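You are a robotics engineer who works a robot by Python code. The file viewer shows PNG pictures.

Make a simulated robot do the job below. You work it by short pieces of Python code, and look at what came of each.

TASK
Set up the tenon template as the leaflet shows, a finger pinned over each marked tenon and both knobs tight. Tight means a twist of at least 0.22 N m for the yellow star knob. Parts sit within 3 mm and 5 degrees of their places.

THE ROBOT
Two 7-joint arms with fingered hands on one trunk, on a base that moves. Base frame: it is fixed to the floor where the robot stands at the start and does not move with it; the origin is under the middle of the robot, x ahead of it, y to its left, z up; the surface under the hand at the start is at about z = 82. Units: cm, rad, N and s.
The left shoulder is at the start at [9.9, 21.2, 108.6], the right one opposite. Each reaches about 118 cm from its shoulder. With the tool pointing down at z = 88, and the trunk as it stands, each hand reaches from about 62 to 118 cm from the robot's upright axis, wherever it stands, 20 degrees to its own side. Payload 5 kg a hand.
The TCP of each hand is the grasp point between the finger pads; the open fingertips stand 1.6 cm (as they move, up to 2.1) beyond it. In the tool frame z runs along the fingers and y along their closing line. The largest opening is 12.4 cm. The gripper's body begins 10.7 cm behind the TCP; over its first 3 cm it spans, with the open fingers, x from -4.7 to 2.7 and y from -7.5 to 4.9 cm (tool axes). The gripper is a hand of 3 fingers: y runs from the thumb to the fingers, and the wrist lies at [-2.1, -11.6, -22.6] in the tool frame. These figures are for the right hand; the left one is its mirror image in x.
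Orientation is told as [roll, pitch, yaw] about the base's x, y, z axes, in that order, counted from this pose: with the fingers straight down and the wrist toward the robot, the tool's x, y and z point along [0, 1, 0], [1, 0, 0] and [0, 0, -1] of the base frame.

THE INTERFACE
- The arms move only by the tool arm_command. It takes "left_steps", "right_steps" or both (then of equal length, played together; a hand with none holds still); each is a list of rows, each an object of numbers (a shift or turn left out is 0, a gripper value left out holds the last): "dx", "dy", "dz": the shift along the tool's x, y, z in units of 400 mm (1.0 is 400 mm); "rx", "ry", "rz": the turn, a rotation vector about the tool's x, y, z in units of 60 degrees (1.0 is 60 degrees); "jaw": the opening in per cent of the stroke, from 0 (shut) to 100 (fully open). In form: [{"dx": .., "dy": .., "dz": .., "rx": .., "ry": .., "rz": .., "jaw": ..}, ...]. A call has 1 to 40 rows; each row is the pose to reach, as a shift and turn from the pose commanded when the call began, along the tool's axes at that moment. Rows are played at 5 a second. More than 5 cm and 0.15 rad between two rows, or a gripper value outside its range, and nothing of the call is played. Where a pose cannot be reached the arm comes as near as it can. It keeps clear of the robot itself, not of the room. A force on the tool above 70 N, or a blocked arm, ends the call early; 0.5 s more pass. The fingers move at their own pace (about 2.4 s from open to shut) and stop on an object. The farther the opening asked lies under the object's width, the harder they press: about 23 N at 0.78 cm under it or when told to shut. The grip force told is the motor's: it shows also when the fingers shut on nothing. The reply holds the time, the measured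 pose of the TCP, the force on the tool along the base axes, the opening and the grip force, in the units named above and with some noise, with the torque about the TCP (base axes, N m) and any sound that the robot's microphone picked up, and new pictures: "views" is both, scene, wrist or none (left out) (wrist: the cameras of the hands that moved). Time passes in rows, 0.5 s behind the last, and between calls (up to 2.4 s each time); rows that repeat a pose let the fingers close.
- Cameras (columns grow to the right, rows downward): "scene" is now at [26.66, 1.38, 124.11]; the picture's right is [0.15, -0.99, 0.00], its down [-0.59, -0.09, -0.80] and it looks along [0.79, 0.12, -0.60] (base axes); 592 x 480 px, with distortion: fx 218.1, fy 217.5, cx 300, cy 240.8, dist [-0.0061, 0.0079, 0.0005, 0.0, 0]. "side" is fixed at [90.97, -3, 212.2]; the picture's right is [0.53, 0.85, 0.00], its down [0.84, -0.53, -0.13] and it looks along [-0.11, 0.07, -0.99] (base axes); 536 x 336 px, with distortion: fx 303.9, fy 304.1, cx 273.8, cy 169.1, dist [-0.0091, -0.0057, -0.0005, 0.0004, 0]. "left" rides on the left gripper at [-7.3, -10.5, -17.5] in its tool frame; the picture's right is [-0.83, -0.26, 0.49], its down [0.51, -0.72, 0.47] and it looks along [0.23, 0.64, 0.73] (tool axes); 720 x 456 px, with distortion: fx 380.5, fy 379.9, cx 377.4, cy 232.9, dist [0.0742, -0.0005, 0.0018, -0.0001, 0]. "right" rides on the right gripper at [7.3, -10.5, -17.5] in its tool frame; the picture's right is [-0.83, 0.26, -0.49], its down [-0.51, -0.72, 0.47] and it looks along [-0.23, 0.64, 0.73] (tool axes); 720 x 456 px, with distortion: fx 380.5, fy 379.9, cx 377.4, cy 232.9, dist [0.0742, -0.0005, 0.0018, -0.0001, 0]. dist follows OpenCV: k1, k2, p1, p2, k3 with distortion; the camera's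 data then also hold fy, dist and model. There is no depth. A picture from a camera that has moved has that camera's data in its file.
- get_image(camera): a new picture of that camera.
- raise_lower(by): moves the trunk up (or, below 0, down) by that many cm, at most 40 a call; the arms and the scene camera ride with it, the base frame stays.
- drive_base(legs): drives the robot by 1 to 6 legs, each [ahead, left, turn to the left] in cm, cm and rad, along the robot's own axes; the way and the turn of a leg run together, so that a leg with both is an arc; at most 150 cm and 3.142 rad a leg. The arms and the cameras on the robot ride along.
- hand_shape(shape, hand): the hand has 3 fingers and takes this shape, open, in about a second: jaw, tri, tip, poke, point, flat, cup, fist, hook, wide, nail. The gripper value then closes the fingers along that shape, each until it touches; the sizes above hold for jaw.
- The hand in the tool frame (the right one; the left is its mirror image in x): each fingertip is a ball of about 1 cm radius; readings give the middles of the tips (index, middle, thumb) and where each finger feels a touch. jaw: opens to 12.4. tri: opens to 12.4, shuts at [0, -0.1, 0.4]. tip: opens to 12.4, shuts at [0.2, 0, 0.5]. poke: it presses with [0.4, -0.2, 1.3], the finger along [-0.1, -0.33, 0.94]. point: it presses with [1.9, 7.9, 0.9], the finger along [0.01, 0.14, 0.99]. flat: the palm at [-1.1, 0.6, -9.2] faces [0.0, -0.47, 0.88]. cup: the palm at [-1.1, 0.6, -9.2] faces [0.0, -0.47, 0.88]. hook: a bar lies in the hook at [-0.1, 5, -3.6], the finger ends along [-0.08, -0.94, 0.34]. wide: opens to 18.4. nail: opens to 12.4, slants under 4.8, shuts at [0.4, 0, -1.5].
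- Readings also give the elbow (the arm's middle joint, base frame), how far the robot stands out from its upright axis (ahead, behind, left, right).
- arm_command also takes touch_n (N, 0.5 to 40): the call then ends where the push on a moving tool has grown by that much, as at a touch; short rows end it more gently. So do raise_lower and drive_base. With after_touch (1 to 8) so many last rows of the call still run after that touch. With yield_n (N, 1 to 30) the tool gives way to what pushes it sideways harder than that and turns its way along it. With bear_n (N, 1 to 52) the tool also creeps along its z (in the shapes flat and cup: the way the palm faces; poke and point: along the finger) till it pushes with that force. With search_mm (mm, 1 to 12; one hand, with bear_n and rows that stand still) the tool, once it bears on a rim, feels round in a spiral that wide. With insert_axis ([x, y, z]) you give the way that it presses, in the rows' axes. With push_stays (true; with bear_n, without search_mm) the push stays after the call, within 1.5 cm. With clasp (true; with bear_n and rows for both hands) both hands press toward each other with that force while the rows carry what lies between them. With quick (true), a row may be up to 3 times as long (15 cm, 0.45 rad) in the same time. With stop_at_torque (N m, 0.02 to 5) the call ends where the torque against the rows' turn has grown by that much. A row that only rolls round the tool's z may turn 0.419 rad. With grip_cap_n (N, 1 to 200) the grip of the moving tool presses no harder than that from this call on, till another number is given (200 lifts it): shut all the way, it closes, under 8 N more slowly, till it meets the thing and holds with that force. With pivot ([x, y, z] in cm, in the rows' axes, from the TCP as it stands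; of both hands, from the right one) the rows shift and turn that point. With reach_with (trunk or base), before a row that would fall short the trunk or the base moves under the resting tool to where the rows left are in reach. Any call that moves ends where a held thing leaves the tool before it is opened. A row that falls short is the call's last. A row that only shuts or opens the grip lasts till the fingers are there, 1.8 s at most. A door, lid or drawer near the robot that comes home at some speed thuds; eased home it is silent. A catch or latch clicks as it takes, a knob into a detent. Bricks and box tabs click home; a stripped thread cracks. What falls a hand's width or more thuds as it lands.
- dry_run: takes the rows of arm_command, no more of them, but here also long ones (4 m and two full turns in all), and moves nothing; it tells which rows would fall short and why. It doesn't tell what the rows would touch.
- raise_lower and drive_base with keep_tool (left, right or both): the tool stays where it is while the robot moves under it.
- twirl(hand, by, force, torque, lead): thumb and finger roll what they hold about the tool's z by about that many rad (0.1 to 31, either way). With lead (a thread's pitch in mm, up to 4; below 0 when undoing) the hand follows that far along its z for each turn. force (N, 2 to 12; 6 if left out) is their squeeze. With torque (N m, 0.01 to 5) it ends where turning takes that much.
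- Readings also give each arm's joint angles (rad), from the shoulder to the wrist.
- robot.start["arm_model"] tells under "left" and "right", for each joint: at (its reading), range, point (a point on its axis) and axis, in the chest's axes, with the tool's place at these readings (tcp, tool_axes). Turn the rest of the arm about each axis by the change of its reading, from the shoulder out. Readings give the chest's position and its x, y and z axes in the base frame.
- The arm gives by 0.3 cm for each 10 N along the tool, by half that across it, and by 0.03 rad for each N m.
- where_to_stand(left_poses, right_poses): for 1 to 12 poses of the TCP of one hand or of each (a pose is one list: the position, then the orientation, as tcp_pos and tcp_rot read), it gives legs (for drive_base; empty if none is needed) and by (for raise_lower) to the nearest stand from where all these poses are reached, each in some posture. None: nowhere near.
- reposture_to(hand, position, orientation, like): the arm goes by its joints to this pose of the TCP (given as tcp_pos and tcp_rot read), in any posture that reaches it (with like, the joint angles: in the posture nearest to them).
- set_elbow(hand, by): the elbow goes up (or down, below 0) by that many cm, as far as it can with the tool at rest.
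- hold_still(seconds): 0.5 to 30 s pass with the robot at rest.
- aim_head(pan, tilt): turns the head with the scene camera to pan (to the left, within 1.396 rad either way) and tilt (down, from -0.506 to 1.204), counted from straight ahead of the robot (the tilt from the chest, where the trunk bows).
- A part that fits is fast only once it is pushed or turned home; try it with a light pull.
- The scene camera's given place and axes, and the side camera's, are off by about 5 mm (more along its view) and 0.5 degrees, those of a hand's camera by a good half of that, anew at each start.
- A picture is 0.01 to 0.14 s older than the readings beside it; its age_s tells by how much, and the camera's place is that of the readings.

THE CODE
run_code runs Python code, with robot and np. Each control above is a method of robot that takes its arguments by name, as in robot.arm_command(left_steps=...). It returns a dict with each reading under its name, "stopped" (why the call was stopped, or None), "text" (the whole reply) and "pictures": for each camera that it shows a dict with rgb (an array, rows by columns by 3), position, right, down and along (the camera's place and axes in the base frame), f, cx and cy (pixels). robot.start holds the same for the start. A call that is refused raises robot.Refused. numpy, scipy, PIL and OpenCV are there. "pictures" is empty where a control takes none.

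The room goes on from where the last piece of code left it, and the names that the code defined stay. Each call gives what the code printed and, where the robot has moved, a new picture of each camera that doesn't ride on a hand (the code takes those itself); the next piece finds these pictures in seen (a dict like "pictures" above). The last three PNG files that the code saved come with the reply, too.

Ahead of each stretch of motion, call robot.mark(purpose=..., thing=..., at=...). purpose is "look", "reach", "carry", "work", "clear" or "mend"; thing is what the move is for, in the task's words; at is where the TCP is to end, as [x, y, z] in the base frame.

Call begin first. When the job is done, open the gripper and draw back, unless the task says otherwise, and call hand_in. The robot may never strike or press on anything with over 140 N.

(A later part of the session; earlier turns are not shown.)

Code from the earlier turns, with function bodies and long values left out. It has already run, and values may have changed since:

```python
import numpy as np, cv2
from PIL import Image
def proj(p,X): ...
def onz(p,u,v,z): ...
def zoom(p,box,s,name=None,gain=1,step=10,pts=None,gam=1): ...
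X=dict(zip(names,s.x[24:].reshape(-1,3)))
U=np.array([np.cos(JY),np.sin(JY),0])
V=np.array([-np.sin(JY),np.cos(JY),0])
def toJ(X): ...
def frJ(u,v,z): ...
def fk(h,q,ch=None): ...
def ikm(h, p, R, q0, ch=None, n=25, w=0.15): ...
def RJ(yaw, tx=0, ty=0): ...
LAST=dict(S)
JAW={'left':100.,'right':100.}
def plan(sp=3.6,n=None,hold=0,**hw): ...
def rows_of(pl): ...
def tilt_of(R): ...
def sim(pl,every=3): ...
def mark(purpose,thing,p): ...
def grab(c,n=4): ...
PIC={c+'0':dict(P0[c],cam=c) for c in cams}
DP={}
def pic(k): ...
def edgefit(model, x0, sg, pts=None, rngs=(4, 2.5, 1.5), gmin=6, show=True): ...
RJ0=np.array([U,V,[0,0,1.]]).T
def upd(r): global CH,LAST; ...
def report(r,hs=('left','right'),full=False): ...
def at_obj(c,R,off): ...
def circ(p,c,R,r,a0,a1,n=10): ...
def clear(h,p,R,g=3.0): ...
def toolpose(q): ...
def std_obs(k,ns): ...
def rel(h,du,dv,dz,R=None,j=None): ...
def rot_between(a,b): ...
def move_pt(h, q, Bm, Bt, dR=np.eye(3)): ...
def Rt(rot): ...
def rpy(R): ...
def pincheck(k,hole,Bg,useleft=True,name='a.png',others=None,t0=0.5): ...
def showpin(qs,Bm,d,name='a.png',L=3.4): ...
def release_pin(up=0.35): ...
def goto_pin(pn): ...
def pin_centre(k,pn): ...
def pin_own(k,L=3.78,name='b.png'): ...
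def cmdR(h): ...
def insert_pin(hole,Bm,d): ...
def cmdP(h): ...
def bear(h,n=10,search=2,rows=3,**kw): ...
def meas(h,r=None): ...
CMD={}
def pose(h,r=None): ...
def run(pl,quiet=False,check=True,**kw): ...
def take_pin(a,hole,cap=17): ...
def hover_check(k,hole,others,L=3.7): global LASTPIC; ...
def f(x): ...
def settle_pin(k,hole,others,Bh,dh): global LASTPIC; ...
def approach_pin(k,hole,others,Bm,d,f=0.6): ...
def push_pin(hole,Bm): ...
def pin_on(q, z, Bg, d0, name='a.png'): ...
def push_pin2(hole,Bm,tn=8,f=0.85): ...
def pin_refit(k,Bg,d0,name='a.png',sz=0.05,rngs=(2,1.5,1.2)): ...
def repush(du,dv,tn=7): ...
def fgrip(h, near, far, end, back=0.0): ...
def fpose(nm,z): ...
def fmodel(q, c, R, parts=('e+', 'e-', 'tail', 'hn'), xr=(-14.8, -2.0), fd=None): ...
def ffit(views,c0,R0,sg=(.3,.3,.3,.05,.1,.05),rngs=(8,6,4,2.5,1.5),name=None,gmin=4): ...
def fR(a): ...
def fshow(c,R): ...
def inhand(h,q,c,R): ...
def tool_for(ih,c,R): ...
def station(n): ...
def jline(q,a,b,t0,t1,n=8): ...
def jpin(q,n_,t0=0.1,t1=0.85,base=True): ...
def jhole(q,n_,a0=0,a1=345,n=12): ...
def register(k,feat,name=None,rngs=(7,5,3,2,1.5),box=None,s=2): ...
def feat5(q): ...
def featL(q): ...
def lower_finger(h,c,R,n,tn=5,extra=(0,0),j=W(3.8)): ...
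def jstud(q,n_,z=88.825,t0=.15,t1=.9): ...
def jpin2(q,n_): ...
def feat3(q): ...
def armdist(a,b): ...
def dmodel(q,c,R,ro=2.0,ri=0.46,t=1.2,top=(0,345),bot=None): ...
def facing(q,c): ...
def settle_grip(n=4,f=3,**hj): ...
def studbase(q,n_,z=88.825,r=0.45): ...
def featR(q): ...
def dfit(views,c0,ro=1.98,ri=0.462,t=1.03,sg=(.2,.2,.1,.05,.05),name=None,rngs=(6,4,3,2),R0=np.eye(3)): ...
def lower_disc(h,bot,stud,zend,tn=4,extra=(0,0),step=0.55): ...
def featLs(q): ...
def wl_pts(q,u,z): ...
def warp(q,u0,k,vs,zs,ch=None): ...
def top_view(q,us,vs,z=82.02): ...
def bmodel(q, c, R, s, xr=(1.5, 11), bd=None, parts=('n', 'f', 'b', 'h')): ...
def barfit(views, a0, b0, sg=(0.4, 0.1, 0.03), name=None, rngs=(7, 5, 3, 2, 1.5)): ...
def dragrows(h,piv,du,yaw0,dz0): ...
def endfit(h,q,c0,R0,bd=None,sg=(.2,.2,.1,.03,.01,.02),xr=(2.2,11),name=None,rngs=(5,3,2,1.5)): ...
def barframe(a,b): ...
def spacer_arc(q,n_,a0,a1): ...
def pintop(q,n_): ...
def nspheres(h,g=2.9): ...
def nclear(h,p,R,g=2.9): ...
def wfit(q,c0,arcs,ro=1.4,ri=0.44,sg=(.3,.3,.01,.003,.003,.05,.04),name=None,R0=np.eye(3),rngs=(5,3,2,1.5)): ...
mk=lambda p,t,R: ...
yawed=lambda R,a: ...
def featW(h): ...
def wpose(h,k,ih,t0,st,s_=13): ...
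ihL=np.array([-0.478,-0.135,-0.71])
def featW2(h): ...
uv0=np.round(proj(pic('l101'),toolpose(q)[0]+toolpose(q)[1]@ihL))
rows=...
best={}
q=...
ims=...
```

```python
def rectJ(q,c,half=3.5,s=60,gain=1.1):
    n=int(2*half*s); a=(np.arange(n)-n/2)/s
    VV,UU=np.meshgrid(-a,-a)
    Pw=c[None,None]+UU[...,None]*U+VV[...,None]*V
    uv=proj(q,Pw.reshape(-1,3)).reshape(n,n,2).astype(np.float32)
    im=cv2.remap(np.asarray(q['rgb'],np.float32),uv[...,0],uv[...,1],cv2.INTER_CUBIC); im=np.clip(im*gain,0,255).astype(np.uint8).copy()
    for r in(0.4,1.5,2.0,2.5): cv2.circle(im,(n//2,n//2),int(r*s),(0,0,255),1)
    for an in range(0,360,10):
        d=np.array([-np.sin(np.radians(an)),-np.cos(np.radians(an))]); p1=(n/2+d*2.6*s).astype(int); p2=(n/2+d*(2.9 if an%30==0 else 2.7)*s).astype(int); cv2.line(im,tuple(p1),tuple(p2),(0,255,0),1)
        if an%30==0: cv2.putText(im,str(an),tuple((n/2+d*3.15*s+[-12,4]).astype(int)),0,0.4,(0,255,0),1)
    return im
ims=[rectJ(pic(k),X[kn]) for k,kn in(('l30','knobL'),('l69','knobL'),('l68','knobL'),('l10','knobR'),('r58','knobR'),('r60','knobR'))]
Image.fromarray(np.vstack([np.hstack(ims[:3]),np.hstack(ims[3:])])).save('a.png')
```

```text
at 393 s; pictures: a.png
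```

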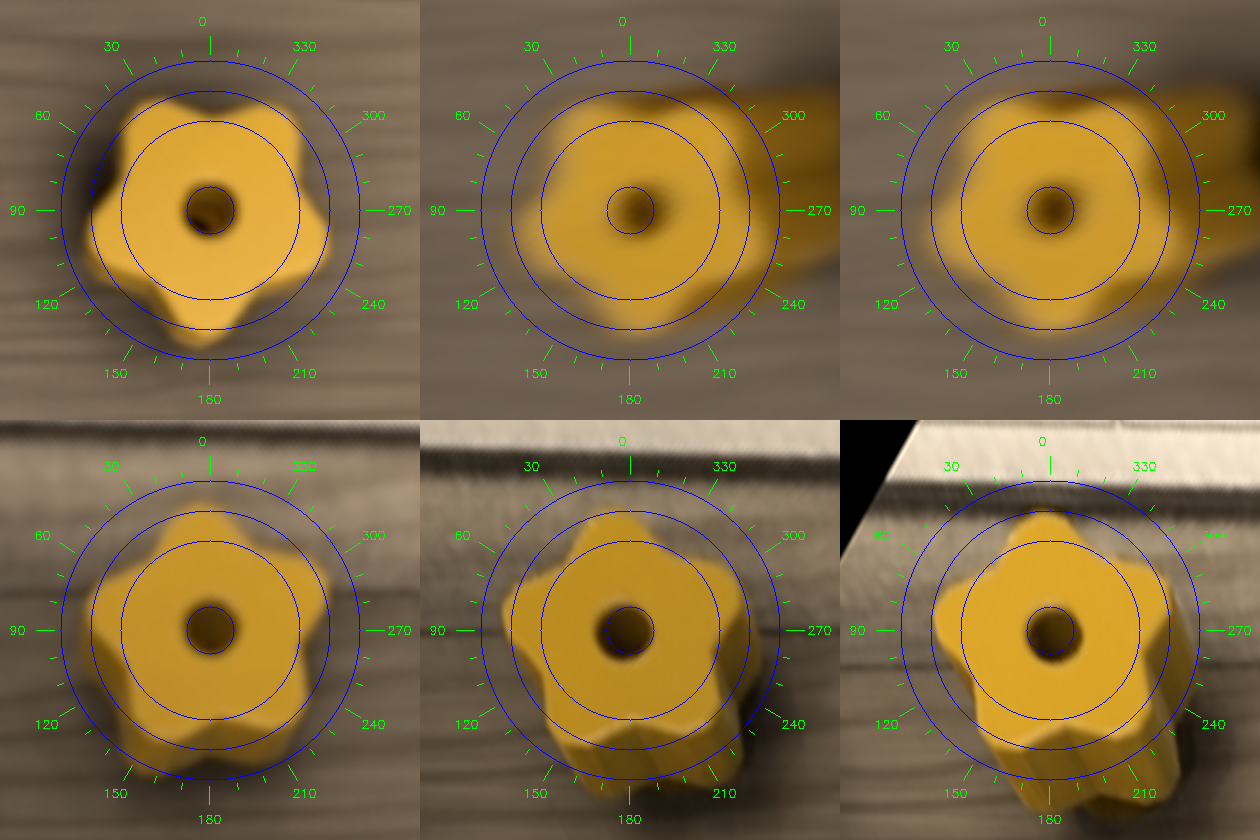

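```python
for h in('left','right'): print(h,[np.round(j['range'],2).tolist() for j in robot.start['arm_model'][h]['joints']] if 'joints' in robot.start['arm_model'][h] else robot.start['arm_model'][h])
for h,st in(('left','studLt'),('right','studRt')):
    for sgn in(1,-1):
        q=np.array(LAST[h+'_joint angles']); p=X[st]+[0,0,2]
        for i in range(6): q,e=ikm(h,p,RJ(0),q,n=3,w=0.03)
        for yaw in np.arange(0,2.6,0.1)*sgn:
            q,e=ikm(h,p,RJ(yaw),q,n=3,w=0.03)
            if abs(round(yaw*10))%3==0:
                pts=fk(h,q)[2]; print(h,'%.1f'%yaw,'e%.3f'%e,np.round(q,2),'elb',np.round(toJ(pts[3])),'wr',np.round(toJ(pts[5])),clear(h,p,RJ(yaw),5.0)[3][0])
print(clear('right',frJ(3.15,-31.05,84.25),RJ(0.0),5.0), clear('right',frJ(1.5,-31.05,92),RJ(0.0),12.4))
```

```text
left {'at': [1.96995, 0.77615, -0.6812, 2.13209, 1.13621, -2.0101, 0.98332], 'range': [[-1.15192, 2.96706], [-0.40143, 2.56563], [-2.56563, 2.56563], [0.03491, 2.51327], [-2.86234, 2.86234], [-2.00713, 2.00713], [-3.00197, 3.00197]], 'point': [[2.0, 12.79, 0.0], [2.0, 21.17, 0.0], [11.44, 31.23, 3.98], [33.83, 53.07, 16.46], [32.33, 43.7, 27.52], [24.48, 21.07, 45.64], [29.74, 21.07, 44.05]], 'axis': [[0.0, -1.0, 0.0], [-0.3887, 0.0, 0.9214], [-0.6575, -0.7005, -0.2774], [0.7461, -0.5544, -0.3687], [0.2616, 0.7533, -0.6034], [-0.2411, -0.5543, -0.7966], [-0.9571, -0.0001, 0.2897]], 'slides': [False, False, False, False, False, False, False], 'tcp': [47.13, 18.94, 34.27], 'tool_axes': [[-0.0001, 1.0, 0.0], [0.8074, 0.0001, 0.59], [0.59, 0.0, -0.8074]]}
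right {'at': [0.31782, 2.17119, 0.62622, 1.7928, 1.8326, -1.10636, 0.59987], 'range': [[-1.15192, 2.96706], [-0.40143, 2.56563], [-2.56563, 2.56563], [0.03491, 2.51327], [-2.86234, 2.86234], [-2.00713, 2.00713], [-3.00197, 3.00197]], 'point': [[2.0, -12.8, 0.0], [2.0, -21.17, 0.0], [-0.54, -33.02, 7.7], [-4.23, -59.46, 28.23], [4.72, -54.95, 38.83], [24.0, -39.8, 56.16], [29.27, -39.8, 54.57]], 'axis': [[0.0, -1.0, 0.0], [-0.9499, 0.0, -0.3126], [-0.1766, -0.8251, 0.5367], [-0.7657, 0.4578, 0.4518], [0.6422, 0.5047, 0.577], [0.1633, -0.8255, 0.5403], [0.9573, 0.0, -0.2892]], 'slides': [False, False, False, False, False, False, False], 'tcp': [46.66, -37.66, 44.79], 'tool_axes': [[0.0, 1.0, 0.0001], [0.8071, 0.0, 0.5905], [0.5905, 0.0001, -0.8071]]}
left 0.0 e0.000 [ 2.38  1.24 -1.57  2.14  1.15 -1.37  1.08] elb [-36.  60. 112.] wr [-11.  24. 118.] (32.0, 'idip')
left 0.3 e0.000 [ 2.39  1.17 -1.57  2.15  1.09 -1.57  1.39] elb [-34.  58. 113.] wr [-11.  20. 118.] (33.6, 'idip')
left 0.6 e0.000 [ 2.4   1.1  -1.59  2.12  1.09 -1.76  1.68] elb [-31.  56. 114.] wr [-11.  17. 118.] (31.4, 'cam')
left 0.9 e0.000 [ 2.44  1.02 -1.66  2.07  1.15 -1.91  1.97] elb [-28.  54. 115.] wr [ -9.  14. 118.] (28.4, 'cam')
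left 1.2 e0.000 [ 2.56  0.93 -1.81  1.99  1.31 -1.98  2.28] elb [-26.  51. 119.] wr [ -6.  12. 118.] (26.2, 'cam')
left 1.5 e0.000 [ 2.68  0.84 -1.99  1.89  1.51 -1.98  2.56] elb [-25.  48. 123.] wr [ -3.  10. 118.] (25.2, 'cam')
left 1.8 e0.000 [ 2.74  0.77 -2.11  1.79  1.71 -1.98  2.81] elb [-25.  45. 126.] wr [  1.  10. 118.] (25.7, 'cam')
left 2.1 e0.000 [ 2.84  0.67 -2.3   1.69  1.96 -1.89  3.  ] elb [-25.  42. 130.] wr [  4.  11. 118.] (24.3, 'wrist')
left 2.4 e0.092 [ 2.93  0.53 -2.57  1.54  2.25 -1.79  3.  ] elb [-25.  36. 135.] wr [  9.  13. 118.] (23.8, 'wrist')
left -0.0 e0.000 [ 2.38  1.24 -1.57  2.14  1.15 -1.37  1.08] elb [-36.  60. 112.] wr [-11.  24. 118.] (32.0, 'idip')
left -0.3 e0.000 [ 2.36  1.28 -1.54  2.1   1.29 -1.2   0.72] elb [-38.  61. 112.] wr [-10.  27. 118.] (30.7, 'idip')
left -0.6 e0.000 [ 2.32  1.3  -1.51  2.03  1.49 -1.1   0.32] elb [-38.  61. 111.] wr [ -8.  30. 118.] (29.8, 'idip')
left -0.9 e0.000 [ 2.29  1.29 -1.47  1.94  1.72 -1.09 -0.1 ] elb [-38.  61. 111.] wr [ -5.  32. 118.] (29.3, 'mpip')
left -1.2 e0.000 [ 2.26  1.25 -1.45  1.85  1.93 -1.16 -0.49] elb [-36.  60. 110.] wr [ -2.  33. 118.] (28.5, 'mpip')
left -1.5 e0.000 [ 2.24  1.19 -1.43  1.74  2.08 -1.29 -0.82] elb [-34.  59. 110.] wr [  2.  33. 118.] (28.3, 'mpip')
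left -1.8 e0.000 [ 2.22  1.12 -1.41  1.65  2.17 -1.46 -1.1 ] elb [-31.  57. 110.] wr [  5.  32. 118.] (28.9, 'mpip')
left -2.1 e0.000 [ 2.22  1.05 -1.4   1.56  2.22 -1.64 -1.35] elb [-29.  54. 110.] wr [  8.  30. 118.] (30.1, 'mdip')
left -2.4 e0.000 [ 2.24  0.98 -1.43  1.5   2.24 -1.8  -1.59] elb [-26.  52. 110.] wr [ 10.  28. 118.] (31.5, 'mtip')
right 0.0 e0.000 [ 2.1   0.77 -1.24  1.98  1.05 -1.5   1.  ] elb [-35. -59. 106.] wr [-11. -23. 118.] (8.0, 'itip')
right 0.3 e0.000 [ 2.07  0.81 -1.21  1.95  1.19 -1.34  0.67] elb [-37. -60. 106.] wr [-10. -27. 118.] (7.8, 'mtip')
right 0.6 e0.000 [ 2.05  0.82 -1.18  1.88  1.38 -1.25  0.3 ] elb [-37. -60. 105.] wr [ -8. -30. 118.] (8.0, 'mtip')
right 0.9 e0.000 [ 2.04  0.8  -1.15  1.79  1.58 -1.24 -0.09] elb [-37. -60. 104.] wr [ -5. -32. 118.] (8.6, 'mtip')
right 1.2 e0.000 [ 2.02  0.76 -1.12  1.69  1.75 -1.32 -0.45] elb [-35. -58. 104.] wr [ -2. -33. 118.] (9.6, 'mtip')
right 1.5 e0.000 [ 2.02  0.7  -1.1   1.58  1.89 -1.46 -0.77] elb [-33. -56. 104.] wr [  2. -33. 118.] (10.7, 'mtip')
right 1.8 e0.000 [ 2.04  0.63 -1.12  1.47  1.98 -1.61 -1.05] elb [-31. -54. 104.] wr [  5. -32. 118.] (11.3, 'ttip')
right 2.1 e0.000 [ 2.08  0.57 -1.17  1.36  2.06 -1.77 -1.32] elb [-29. -51. 105.] wr [  8. -30. 118.] (10.0, 'ttip')
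right 2.4 e0.000 [ 2.15  0.51 -1.28  1.28  2.12 -1.9  -1.59] elb [-27. -49. 108.] wr [ 10. -28. 118.] (9.0, 'ttip')
right -0.0 e0.000 [ 2.1   0.77 -1.24  1.98  1.05 -1.5   1.  ] elb [-35. -59. 106.] wr [-11. -23. 118.] (8.0, 'itip')
right -0.3 e0.000 [ 2.14  0.72 -1.29  1.98  0.98 -1.67  1.31] elb [-33. -57. 107.] wr [-11. -20. 118.] (8.0, 'itip')
right -0.6 e0.000 [ 2.2   0.66 -1.37  1.95  0.99 -1.83  1.6 ] elb [-31. -55. 110.] wr [-10. -17. 118.] (8.3, 'itip')
right -0.9 e0.000 [ 2.3   0.59 -1.49  1.89  1.08 -1.94  1.91] elb [-29. -52. 113.] wr [ -9. -14. 118.] (9.0, 'itip')
right -1.2 e0.000 [ 2.43  0.52 -1.67  1.8   1.27 -1.97  2.22] elb [-28. -49. 119.] wr [ -6. -11. 118.] (10.0, 'itip')
right -1.5 e0.000 [ 2.55  0.44 -1.83  1.7   1.5  -1.96  2.5 ] elb [-28. -46. 123.] wr [ -3. -10. 118.] (11.2, 'itip')
right -1.8 e0.000 [ 2.63  0.36 -1.98  1.58  1.73 -1.94  2.73] elb [-27. -43. 127.] wr [  1. -10. 118.] (11.5, 'ttip')
right -2.1 e0.000 [ 2.69  0.29 -2.11  1.47  1.96 -1.91  2.92] elb [-27. -40. 129.] wr [  4. -10. 118.] (9.9, 'cam')
right -2.4 e0.000 [ 2.83  0.14 -2.44  1.37  2.34 -1.76  3.  ] elb [-28. -33. 135.] wr [  7. -12. 118.] (8.9, 'cam')
('wall', [(19.9, 'mpip'), (20.8, 'mdip')], 'leaf', [(-0.3, 'mtip'), (-0.2, 'itip')]) ('wall', [(15.1, 'mdip'), (15.7, 'idip')], 'leaf', [(-1.2, 'mdip'), (-1.0, 'itip')])
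at 393 s; pictures: none, as the robot has not moved
```

```python
RKL=RJ(0.54); RKR=RJ(0.14)
GL=at_obj(X['knobL'],RKL,(0.19,0.1,-0.25)); GR=at_obj(X['knobR'],RKR,(-0.19,0.1,-0.25))
print(toJ(GL),toJ(GR))
HL=GL+[0,0,7]; HR=GR+[0,0,8]-1.2*U
print(clear('right',GR,RKR,3.5),clear('right',HR,RKR,7.15))
pl=plan(left=[rel('left',0,0,2.2,j=32),rel('left',-0.3,3,4.6,R=RJ(0,0,-0.2),j=40),(frJ(-1.3,38,94.5),RJ(0.42),45),(HL,RKL,45)],
        right=[rel('right',0,0,2.2,j=32),rel('right',0.2,-1.5,4.2,j=36),(frJ(1.5,-28.5,95),RJ(0.13),45),(HR,RKR,45)],sp=3.0)
for h in pl:
    p,R=pose(h); pl[h]=[(p,R,30)]*3+[(a,b,max(c,30)) for a,b,c in pl[h]]
for h in pl: print(h,[np.round(toJ(p),1).tolist() for p,R,j in pl[h]])
```

```text
[-1.442 42.879 84.274] [  3.121 -31.062  84.277]
('wall', [(20.5, 'mpip'), (22.2, 'mdip')], 'leaf', [(0.8, 'mpip'), (0.9, 'mtip')]) ('wall', [(19.8, 'mdip'), (19.8, 'mpip')], 'leaf', [(2.8, 'mtip'), (3.0, 'mdip')])
left [[0.5, 21.9, 91.3], [0.5, 21.9, 91.3], [0.5, 21.9, 91.3], [0.5, 21.9, 91.8], [0.5, 21.9, 93.2], [0.4, 22.9, 95.1], [0.2, 25.2, 95.9], [-0.1, 27.7, 95.9], [-0.5, 30.2, 95.7], [-0.8, 32.9, 95.4], [-1.1, 35.6, 95.0], [-1.3, 38.4, 94.4], [-1.4, 40.5, 93.3], [-1.4, 41.8, 92.2], [-1.4, 42.6, 91.5], [-1.4, 42.9, 91.3]]
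right [[0.5, -21.8, 91.3], [0.5, -21.8, 91.3], [0.5, -21.8, 91.3], [0.5, -21.8, 91.5], [0.5, -21.8, 92.3], [0.5, -21.8, 93.5], [0.6, -22.4, 94.8], [0.8, -23.6, 95.5], [1.0, -25.1, 95.4], [1.2, -26.5, 95.3], [1.4, -27.9, 95.1], [1.6, -29.3, 94.6], [1.8, -30.2, 93.7], [1.9, -30.7, 92.9], [1.9, -31.0, 92.4], [1.9, -31.1, 92.3]]
at 393 s; pictures: scene, side
```

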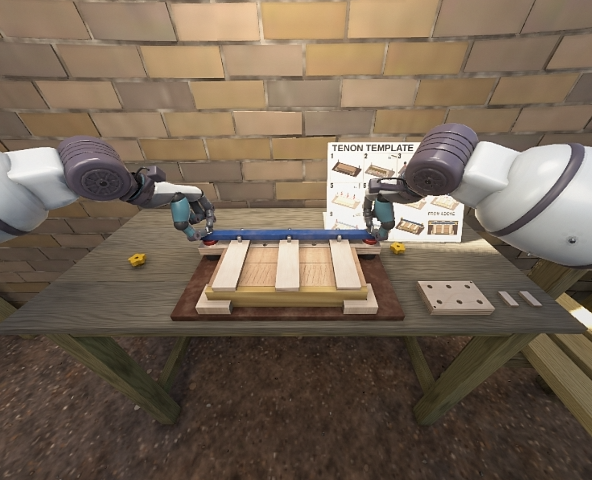

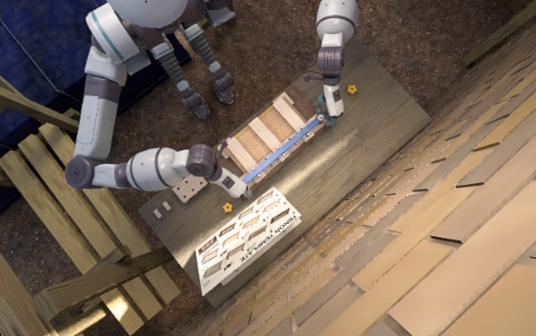

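```python
mark('clear','washer',pl['left'][5][0])
pl={h:pl[h][1:] for h in pl}
mark('reach','yellow star knob',GL)
run(pl,quiet=True)
for h in('left','right'):
    upd(robot.hand_shape(shape='jaw',hand=h)); JAW[h]=100; CMD.pop(h,None)
report(LAST)
PIC['l103']=grab('left'); PIC['r103']=grab('right')
Image.fromarray(np.vstack([zoom(pic(k),(0,0,720,456),1.5,None,step=0) for k in('l103','r103')])).save('b.png')
Image.fromarray(np.hstack([rectJ(pic(k),X[kn]) for k,kn in(('l103','knobL'),('r103','knobR'))])).save('a.png')
```

```text
left J [-1.56 42.92 91.26] yaw,tx,ty [0.54  0.003 0.001] F [-0.7, 0.4, 0.4] T [0.03, 0.01, 0.02] gap 12.0 grip 0.1
   q [2.295, 1.511, -1.557, 2.089, 1.016, -1.463, 1.267] elbJ [-48.  65. 110.] tips [[-0.86, 7.08, 0.38], [1.64, 7.1, 0.41], [0.03, -7.19, 0.21]] touch None
right J [  2.03 -31.01  92.23] yaw,tx,ty [ 0.134  0.    -0.001] F [-0.2, 0.4, 0.0] T [0.0, -0.02, 0.0] gap 11.31 grip 0.0
   q [1.997, 0.922, -1.176, 1.902, 1.129, -1.318, 0.672] elbJ [-41. -63. 104.] tips [[0.82, 6.92, 0.37], [-1.63, 6.31, 0.51], [0.06, -7.06, 0.34]] touch None
t 399.4
at 400 s; pictures: scene, side, b.png, a.png
```

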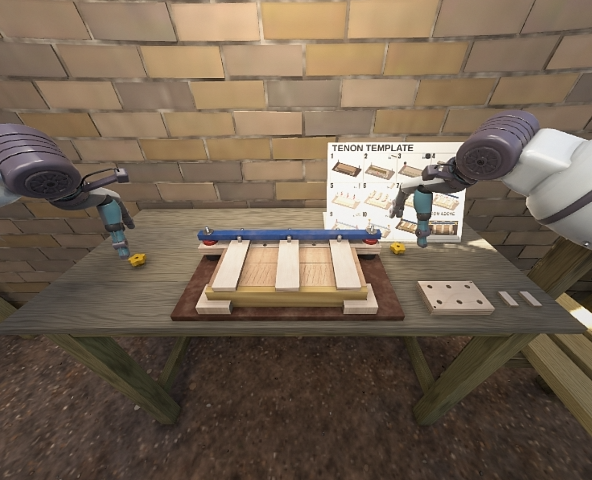

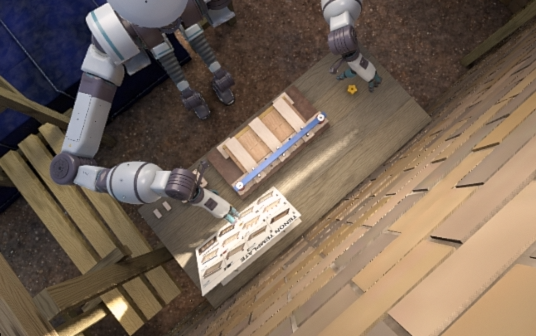

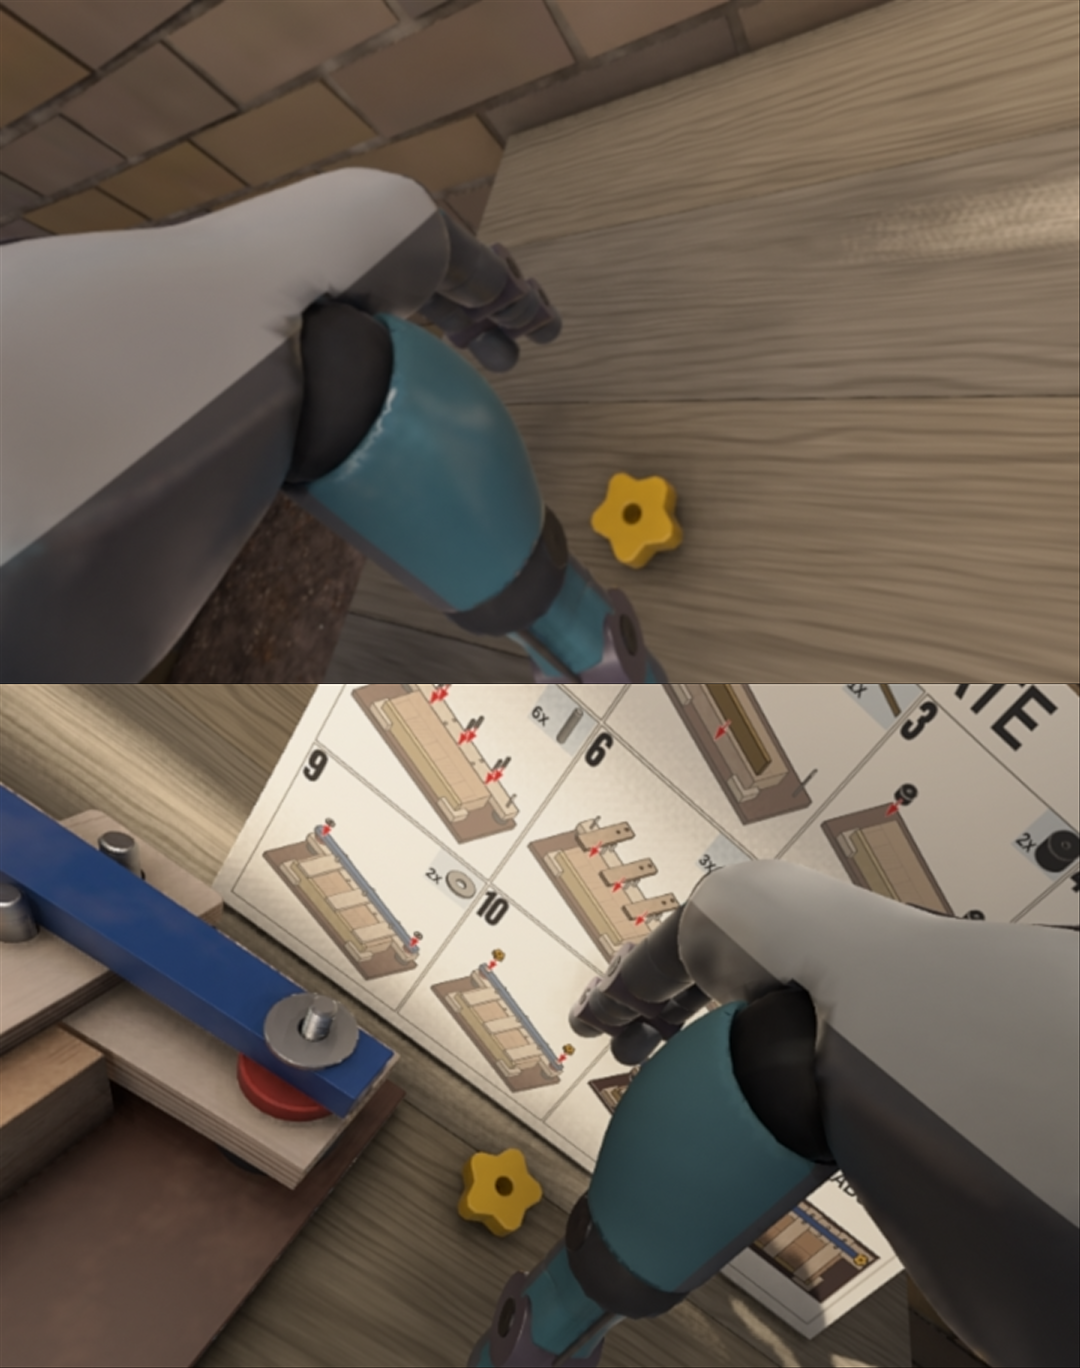

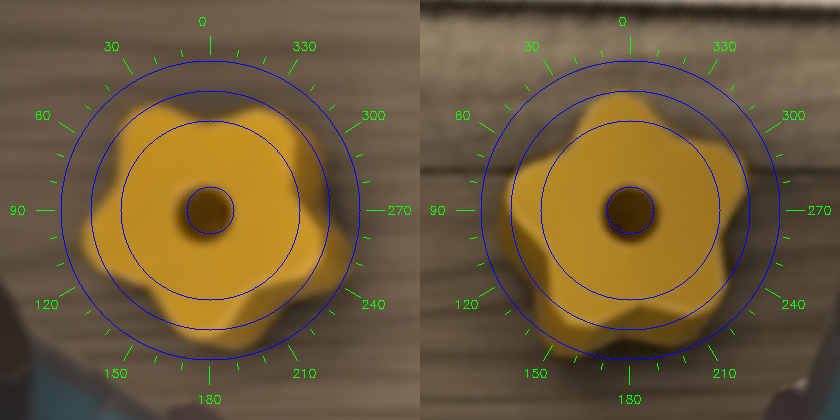

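```python
GL=GL-0.03*U+0.06*V; GR=GR-0.05*U
pl=plan(n=9,hold=1,left=[(GL+[0,0,2.5],RKL,43),(GL,RKL,43)],right=[(GR+[0,0,3]-0.3*U,RKR,43),(GR,RKR,43)])
for h in pl: pl[h]=[(p,R,43) for p,R,j in pl[h]]
run(pl,touch_n=8,grip_cap_n=14)
PIC['l104']=grab('left'); PIC['r104']=grab('right')
Image.fromarray(np.hstack([zoom(pic('l104'),(290,200,490,420),3.5,None,step=0,gain=1.3),zoom(pic('r104'),(260,200,460,420),3.5,None,step=0,gain=1.3)])).save('a.png')
```

```text
left J [-1.6  43.08 84.3 ] yaw,tx,ty [0.54  0.001 0.001] F [0.2, -0.4, 0.6] T [-0.01, -0.05, -0.02] gap 5.25 grip 0.0
   q [2.185, 1.517, -1.599, 2.091, 0.923, -1.354, 1.34] elbJ [-48.  65. 108.] tips [[-0.79, 3.62, 0.43], [1.61, 3.64, 0.54], [0.05, -3.73, 0.34]] touch None
right J [  3.1  -31.06  84.34] yaw,tx,ty [ 0.142 -0.005 -0.003] F [-1.4, -0.8, 3.4] T [0.03, -0.19, -0.02] gap 5.29 grip 0.1
   q [1.911, 0.922, -1.239, 1.881, 1.037, -1.199, 0.681] elbJ [-42. -63. 101.] tips [[0.97, 3.65, 0.5], [-1.64, 3.55, 0.51], [-0.02, -3.86, 0.37]] touch [None, [-1.64, 5.97, -0.31], None]
t 403.7
at 404 s; pictures: scene, side, a.png
```

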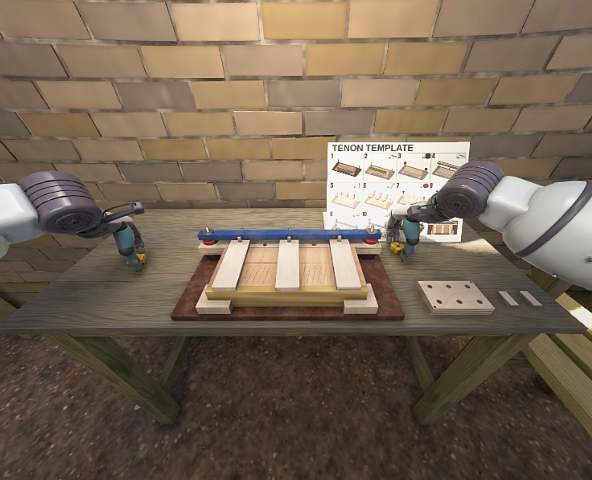

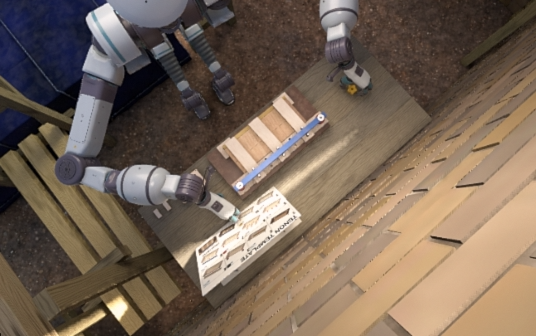

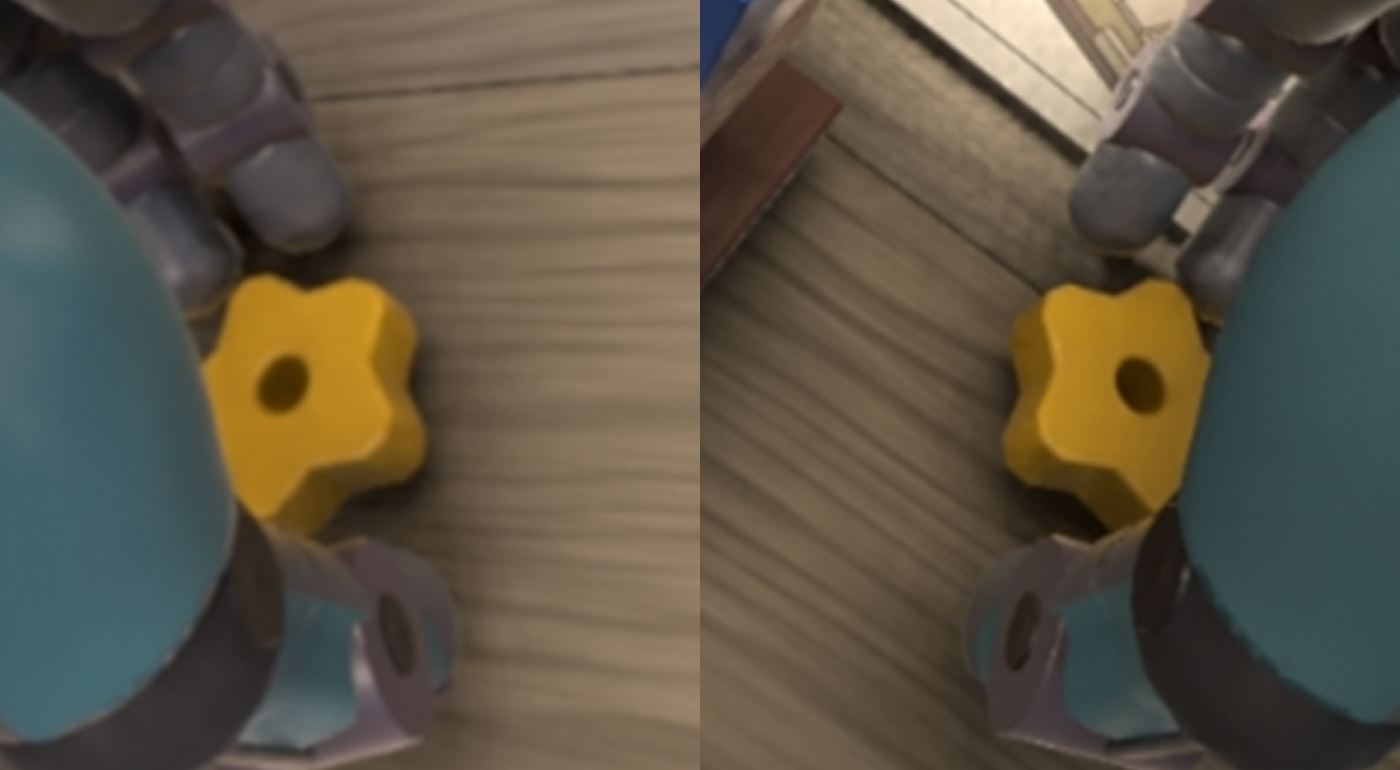

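```python
run({h:[rel(h,0,0,0,j=0)]*2 for h in('left','right')},grip_cap_n=14)
PIC['l105']=grab('left'); PIC['r105']=grab('right')
Image.fromarray(np.hstack([zoom(pic('l105'),(290,200,490,420),3.5,None,step=0,gain=1.3),zoom(pic('r105'),(260,200,460,420),3.5,None,step=0,gain=1.3)])).save('a.png')
```

```text
left J [-1.55 43.07 84.27] yaw,tx,ty [0.54  0.003 0.001] F [0.14, 0.11, 0.22] T [0.02, 0.0, 0.03] gap 2.61 grip 9.9
   q [2.185, 1.517, -1.599, 2.091, 0.923, -1.354, 1.34] elbJ [-48.  65. 108.] tips [[-0.72, 2.1, 0.47], [1.54, 2.03, 0.38], [-0.04, -2.45, 0.39]] touch [[-0.48, 1.55, 0.41], [1.01, 1.69, 0.45], [-0.14, -1.56, 0.27]]
right J [  2.98 -30.99  84.24] yaw,tx,ty [ 0.144  0.001 -0.003] F [-0.25, -0.03, 0.25] T [0.04, 0.0, 0.04] gap 2.67 grip 9.5
   q [1.911, 0.92, -1.239, 1.878, 1.042, -1.201, 0.679] elbJ [-42. -63. 101.] tips [[0.79, 2.08, 0.44], [-1.59, 2.12, 0.51], [0.09, -2.42, 0.26]] touch [[0.31, 1.61, 0.53], [-0.92, 1.7, 0.52], [0.17, -1.66, 0.26]]
t 405.8
at 406 s; pictures: scene, side, a.png
```

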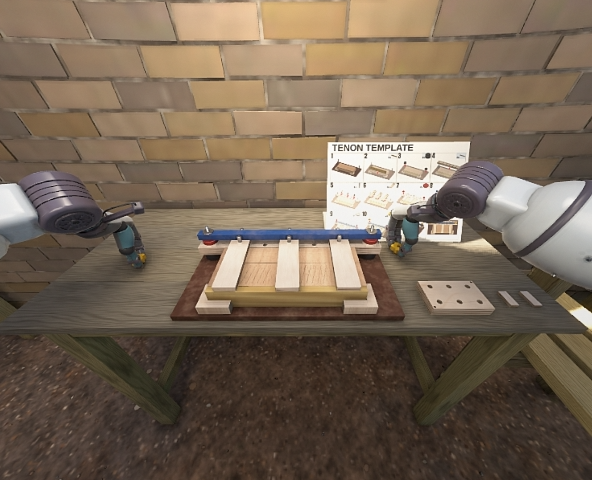

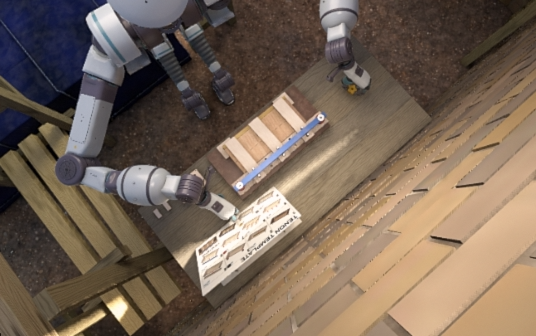

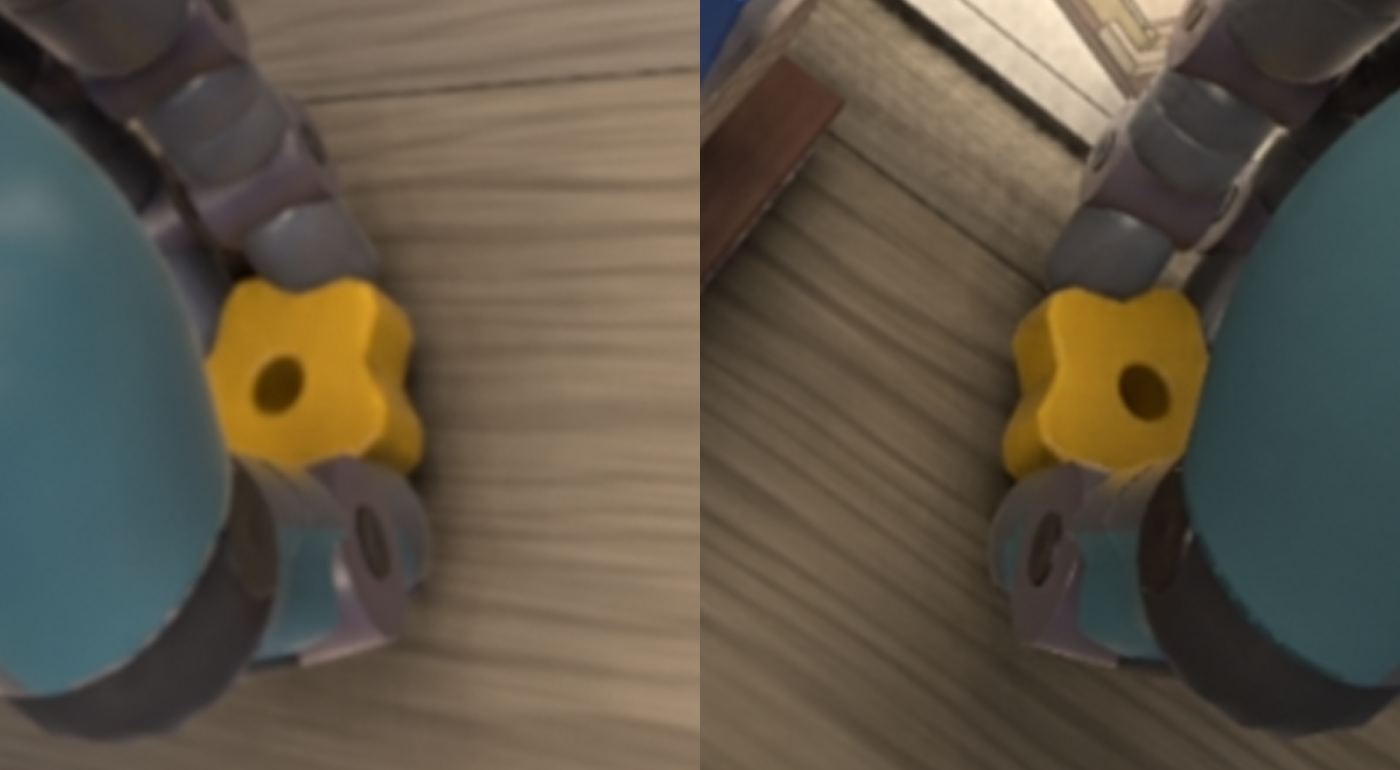

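```python
KH={}
for h,k,kn in(('left','l105','knobL'),('right','r105','knobR')):
    q=pic(k); pc,Rc_=toolpose(q)
    uv={'left':(290+278/3.5,200+385/3.5),'right':(260+444/3.5,200+391/3.5)}[h]
    c0=onz(q,*uv,84.525)
    x=edgefit(lambda x:[circ(q,c0+[x[0],x[1],0],RJ0,0.47+x[2],0,6.0,16)],np.zeros(3),[.2,.2,.05],rngs=(3,2,1.5))
    c=c0+[x[0],x[1],0]; KH[h]=Rc_.T@(c-pc); print(h,toJ(c),'r',0.47+x[2],'in hand',KH[h],toJ(pc))
RL0=RJ(0.6); RR0=RJ(1.9)
KL=at_obj(X['studLt']+[0,0,2.5+1.8],RL0,KH['left']); KR=at_obj(X['studRt']+[0,0,2.5+1.8],RR0,KH['right'])
pl=plan(sp=3.4,hold=1,left=[rel('left',0,0,3,j=0),(frJ(-1.2,39,92.5),RJ(0.55),0),(frJ(-0.5,30,97.8),RJ(0.58),0),(KL,RL0,0)],
    right=[rel('right',-0.15,0,3,j=0),(frJ(2.3,-31,92),RJ(0.3),0),(frJ(1.4,-28.5,97),RJ(0.95),0),(KR,RR0,0)])
for h in pl: print(h,[(np.round(toJ(p),1).tolist(),round(float(tilt_of(R)[0]),2)) for p,R,j in pl[h]])
sim(pl,4); print(robot.dry_run(**rows_of(pl))['text'][:400])
```

```text
res [('le', 0.08)]
left [-1.383 43.16  84.525] r 0.45907797698332087 in hand [ 0.245  0.216 -0.226] [-1.443 42.838 84.299]
res [('ri', 0.09)]
right [  3.204 -31.251  84.525] r 0.46274341573009004 in hand [-0.267  0.039 -0.334] [  3.127 -30.992  84.191]
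left [([-1.5, 42.9, 84.6], 0.54), ([-1.5, 42.9, 85.5], 0.54), ([-1.5, 42.9, 86.9], 0.54), ([-1.4, 42.6, 88.6], 0.54), ([-1.4, 41.6, 90.1], 0.54), ([-1.3, 40.3, 91.3], 0.55), ([-1.2, 39.0, 92.5], 0.55), ([-1.1, 37.7, 93.7], 0.55), ([-1.0, 36.3, 94.8], 0.56), ([-0.9, 34.9, 95.9], 0.56), ([-0.8, 33.4, 96.8], 0.57), ([-0.6, 31.8, 97.5], 0.57), ([-0.5, 30.1, 97.8], 0.58), ([-0.4, 28.3, 97.8], 0.58), ([-0.2, 26.5, 97.8], 0.59), ([-0.1, 24.8, 97.8], 0.59), ([0.0, 23.2, 97.7], 0.6), ([0.1, 22.1, 97.6], 0.6), ([0.2, 21.5, 97.6], 0.6), ([0.2, 21.3, 97.6], 0.6), ([0.2, 21.3, 97.6], 0.6)]
right [([3.1, -31.1, 84.8], 0.14), ([3.0, -31.1, 86.4], 0.14), ([2.7, -31.1, 89.1], 0.17), ([2.3, -31.0, 91.8], 0.28), ([2.1, -30.9, 93.3], 0.4), ([1.9, -30.5, 94.6], 0.52), ([1.8, -30.1, 95.6], 0.63), ([1.6, -29.5, 96.3], 0.75), ([1.5, -28.9, 96.8], 0.86), ([1.4, -28.4, 97.0], 0.98), ([1.2, -27.7, 97.1], 1.09), ([1.0, -27.0, 97.2], 1.21), ([0.9, -26.3, 97.3], 1.32), ([0.7, -25.4, 97.4], 1.44), ([0.6, -24.5, 97.4], 1.55), ([0.4, -23.5, 97.4], 1.67), ([0.3, -22.6, 97.5], 1.77), ([0.2, -22.0, 97.5], 1.84), ([0.1, -21.6, 97.5], 1.89), ([0.1, -21.4, 97.5], 1.9), ([0.1, -21.4, 97.5], 1.9)]
left 0 [-1. 43. 85.] e0.000 [ 2.19  1.52 -1.6   2.09  0.92 -1.36  1.34] elb [-48.  65. 109.] wr [-13.  39. 107.]
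left 4 [-1. 42. 90.] e0.000 [ 2.25  1.49 -1.54  2.1   1.   -1.47  1.31] elb [-47.  65. 109.] wr [-12.  37. 113.]
left 8 [-1. 36. 95.] e0.000 [ 2.31  1.39 -1.49  2.12  1.05 -1.61  1.38] elb [-43.  63. 110.] wr [-12.  32. 117.]
left 12 [-1. 30. 98.] e0.000 [ 2.35  1.26 -1.47  2.12  1.08 -1.73  1.48] elb [-37.  61. 112.] wr [-11.  26. 120.]
left 16 [ 0. 23. 98.] e0.000 [ 2.35  1.12 -1.49  2.12  1.09 -1.8   1.62] elb [-32.  57. 113.] wr [-11.  19. 120.]
left 20 [ 0. 21. 98.] e0.000 [ 2.37  1.08 -1.51  2.11  1.1  -1.81  1.66] elb [-30.  56. 113.] wr [-11.  16. 120.]
right 0 [  3. -31.  85.] e0.000 [ 1.92  0.92 -1.24  1.88  1.05 -1.21  0.68] elb [-42. -63. 101.] wr [ -8. -35. 107.]
right 4 [  2. -31.  93.] e0.000 [ 2.01  0.93 -1.17  1.84  1.31 -1.23  0.35] elb [-42. -63. 104.] wr [ -8. -37. 116.]
right 8 [  2. -29.  97.] e0.000 [ 2.04  0.88 -1.12  1.72  1.64 -1.27 -0.2 ] elb [-40. -62. 105.] wr [ -4. -39. 119.]
right 12 [  1. -26.  97.] e0.000 [ 2.03  0.78 -1.09  1.59  1.86 -1.43 -0.66] elb [-36. -59. 104.] wr [  0. -38. 120.]
right 16 [  0. -23.  97.] e0.000 [ 2.05  0.64 -1.09  1.46  1.98 -1.64 -1.02] elb [-31. -54. 105.] wr [  5. -34. 120.]
right 20 [  0. -21.  97.] e0.000 [ 2.07  0.61 -1.11  1.43  2.02 -1.69 -1.12] elb [-30. -53. 105.] wr [  6. -32. 120.]
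every row is in reach
left fingertips at the last pose, as now bent (base frame): [[72.2, 33.0, 97.1], [70.5, 34.8, 97.2], [68.3, 30.5, 97.3]]
right fingertips at the last pose, as now bent (base frame): [[74.4, -8.6, 97.0], [76.5, -7.5, 97.0], [77.1, -12.4, 97.2]]
at 406 s; pictures: scene, side
```

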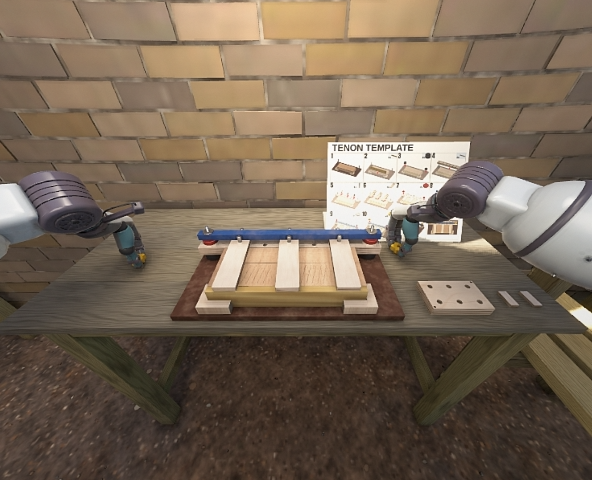

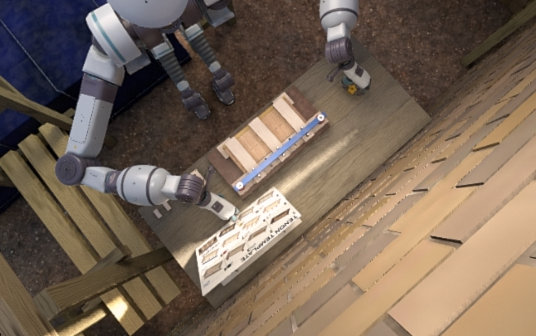

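```python
mark('carry','yellow star knob',KL-[0,0,2])
run(pl)
PIC['l106']=grab('left'); PIC['r106']=grab('right')
Image.fromarray(np.vstack([zoom(pic(k),(0,0,720,456),1.5,None,step=0,gain=1.2) for k in('l106','r106')])).save('b.png')
ims=[]
for k,st in(('l106','studLt'),('r106','studRt')):
    q=pic(k); uv=np.round(proj(q,X[st])); ims.append(zoom(q,np.r_[uv-[60,80],uv+[60,60]],6,None,step=0,gain=1.5,pts=np.vstack([proj(q,circ(q,X[st],RJ0,0.3,0,6.28,10)[1]),proj(q,circ(q,np.r_[X[st][:2],91.98],RJ0,1.4,0,6.28,24)[1])])))
Image.fromarray(np.hstack(ims)).save('a.png')
```

```text
left J [ 0.16 21.28 97.6 ] yaw,tx,ty [0.595 0.    0.   ] F [-1.2, -0.9, -0.5] T [0.0, -0.03, -0.02] gap 2.42 grip 14.0
   q [2.32, 1.084, -1.452, 2.11, 1.084, -1.829, 1.642] elbJ [-30.  55. 112.] tips [[-0.98, 1.96, 0.54], [1.46, 1.97, 0.47], [-0.15, -2.42, 0.31]] touch [[-0.62, 1.58, 0.51], [0.94, 1.61, 0.5], [-0.18, -1.63, 0.29]]
right J [ -0.05 -21.34  97.58] yaw,tx,ty [ 1.903 -0.004 -0.002] F [-0.2, 0.8, -0.2] T [-0.01, -0.01, 0.02] gap 2.5 grip 9.9
   q [2.039, 0.592, -1.063, 1.428, 1.99, -1.714, -1.114] elbJ [-30. -53. 104.] tips [[0.93, 1.98, 0.47], [-1.59, 2.12, 0.51], [-0.05, -2.67, 0.42]] touch [[0.47, 1.35, 0.52], [-0.96, 1.68, 0.5], [0.19, -1.77, 0.41]]
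t 410.3
at 410 s; pictures: scene, side, b.png, a.png
```

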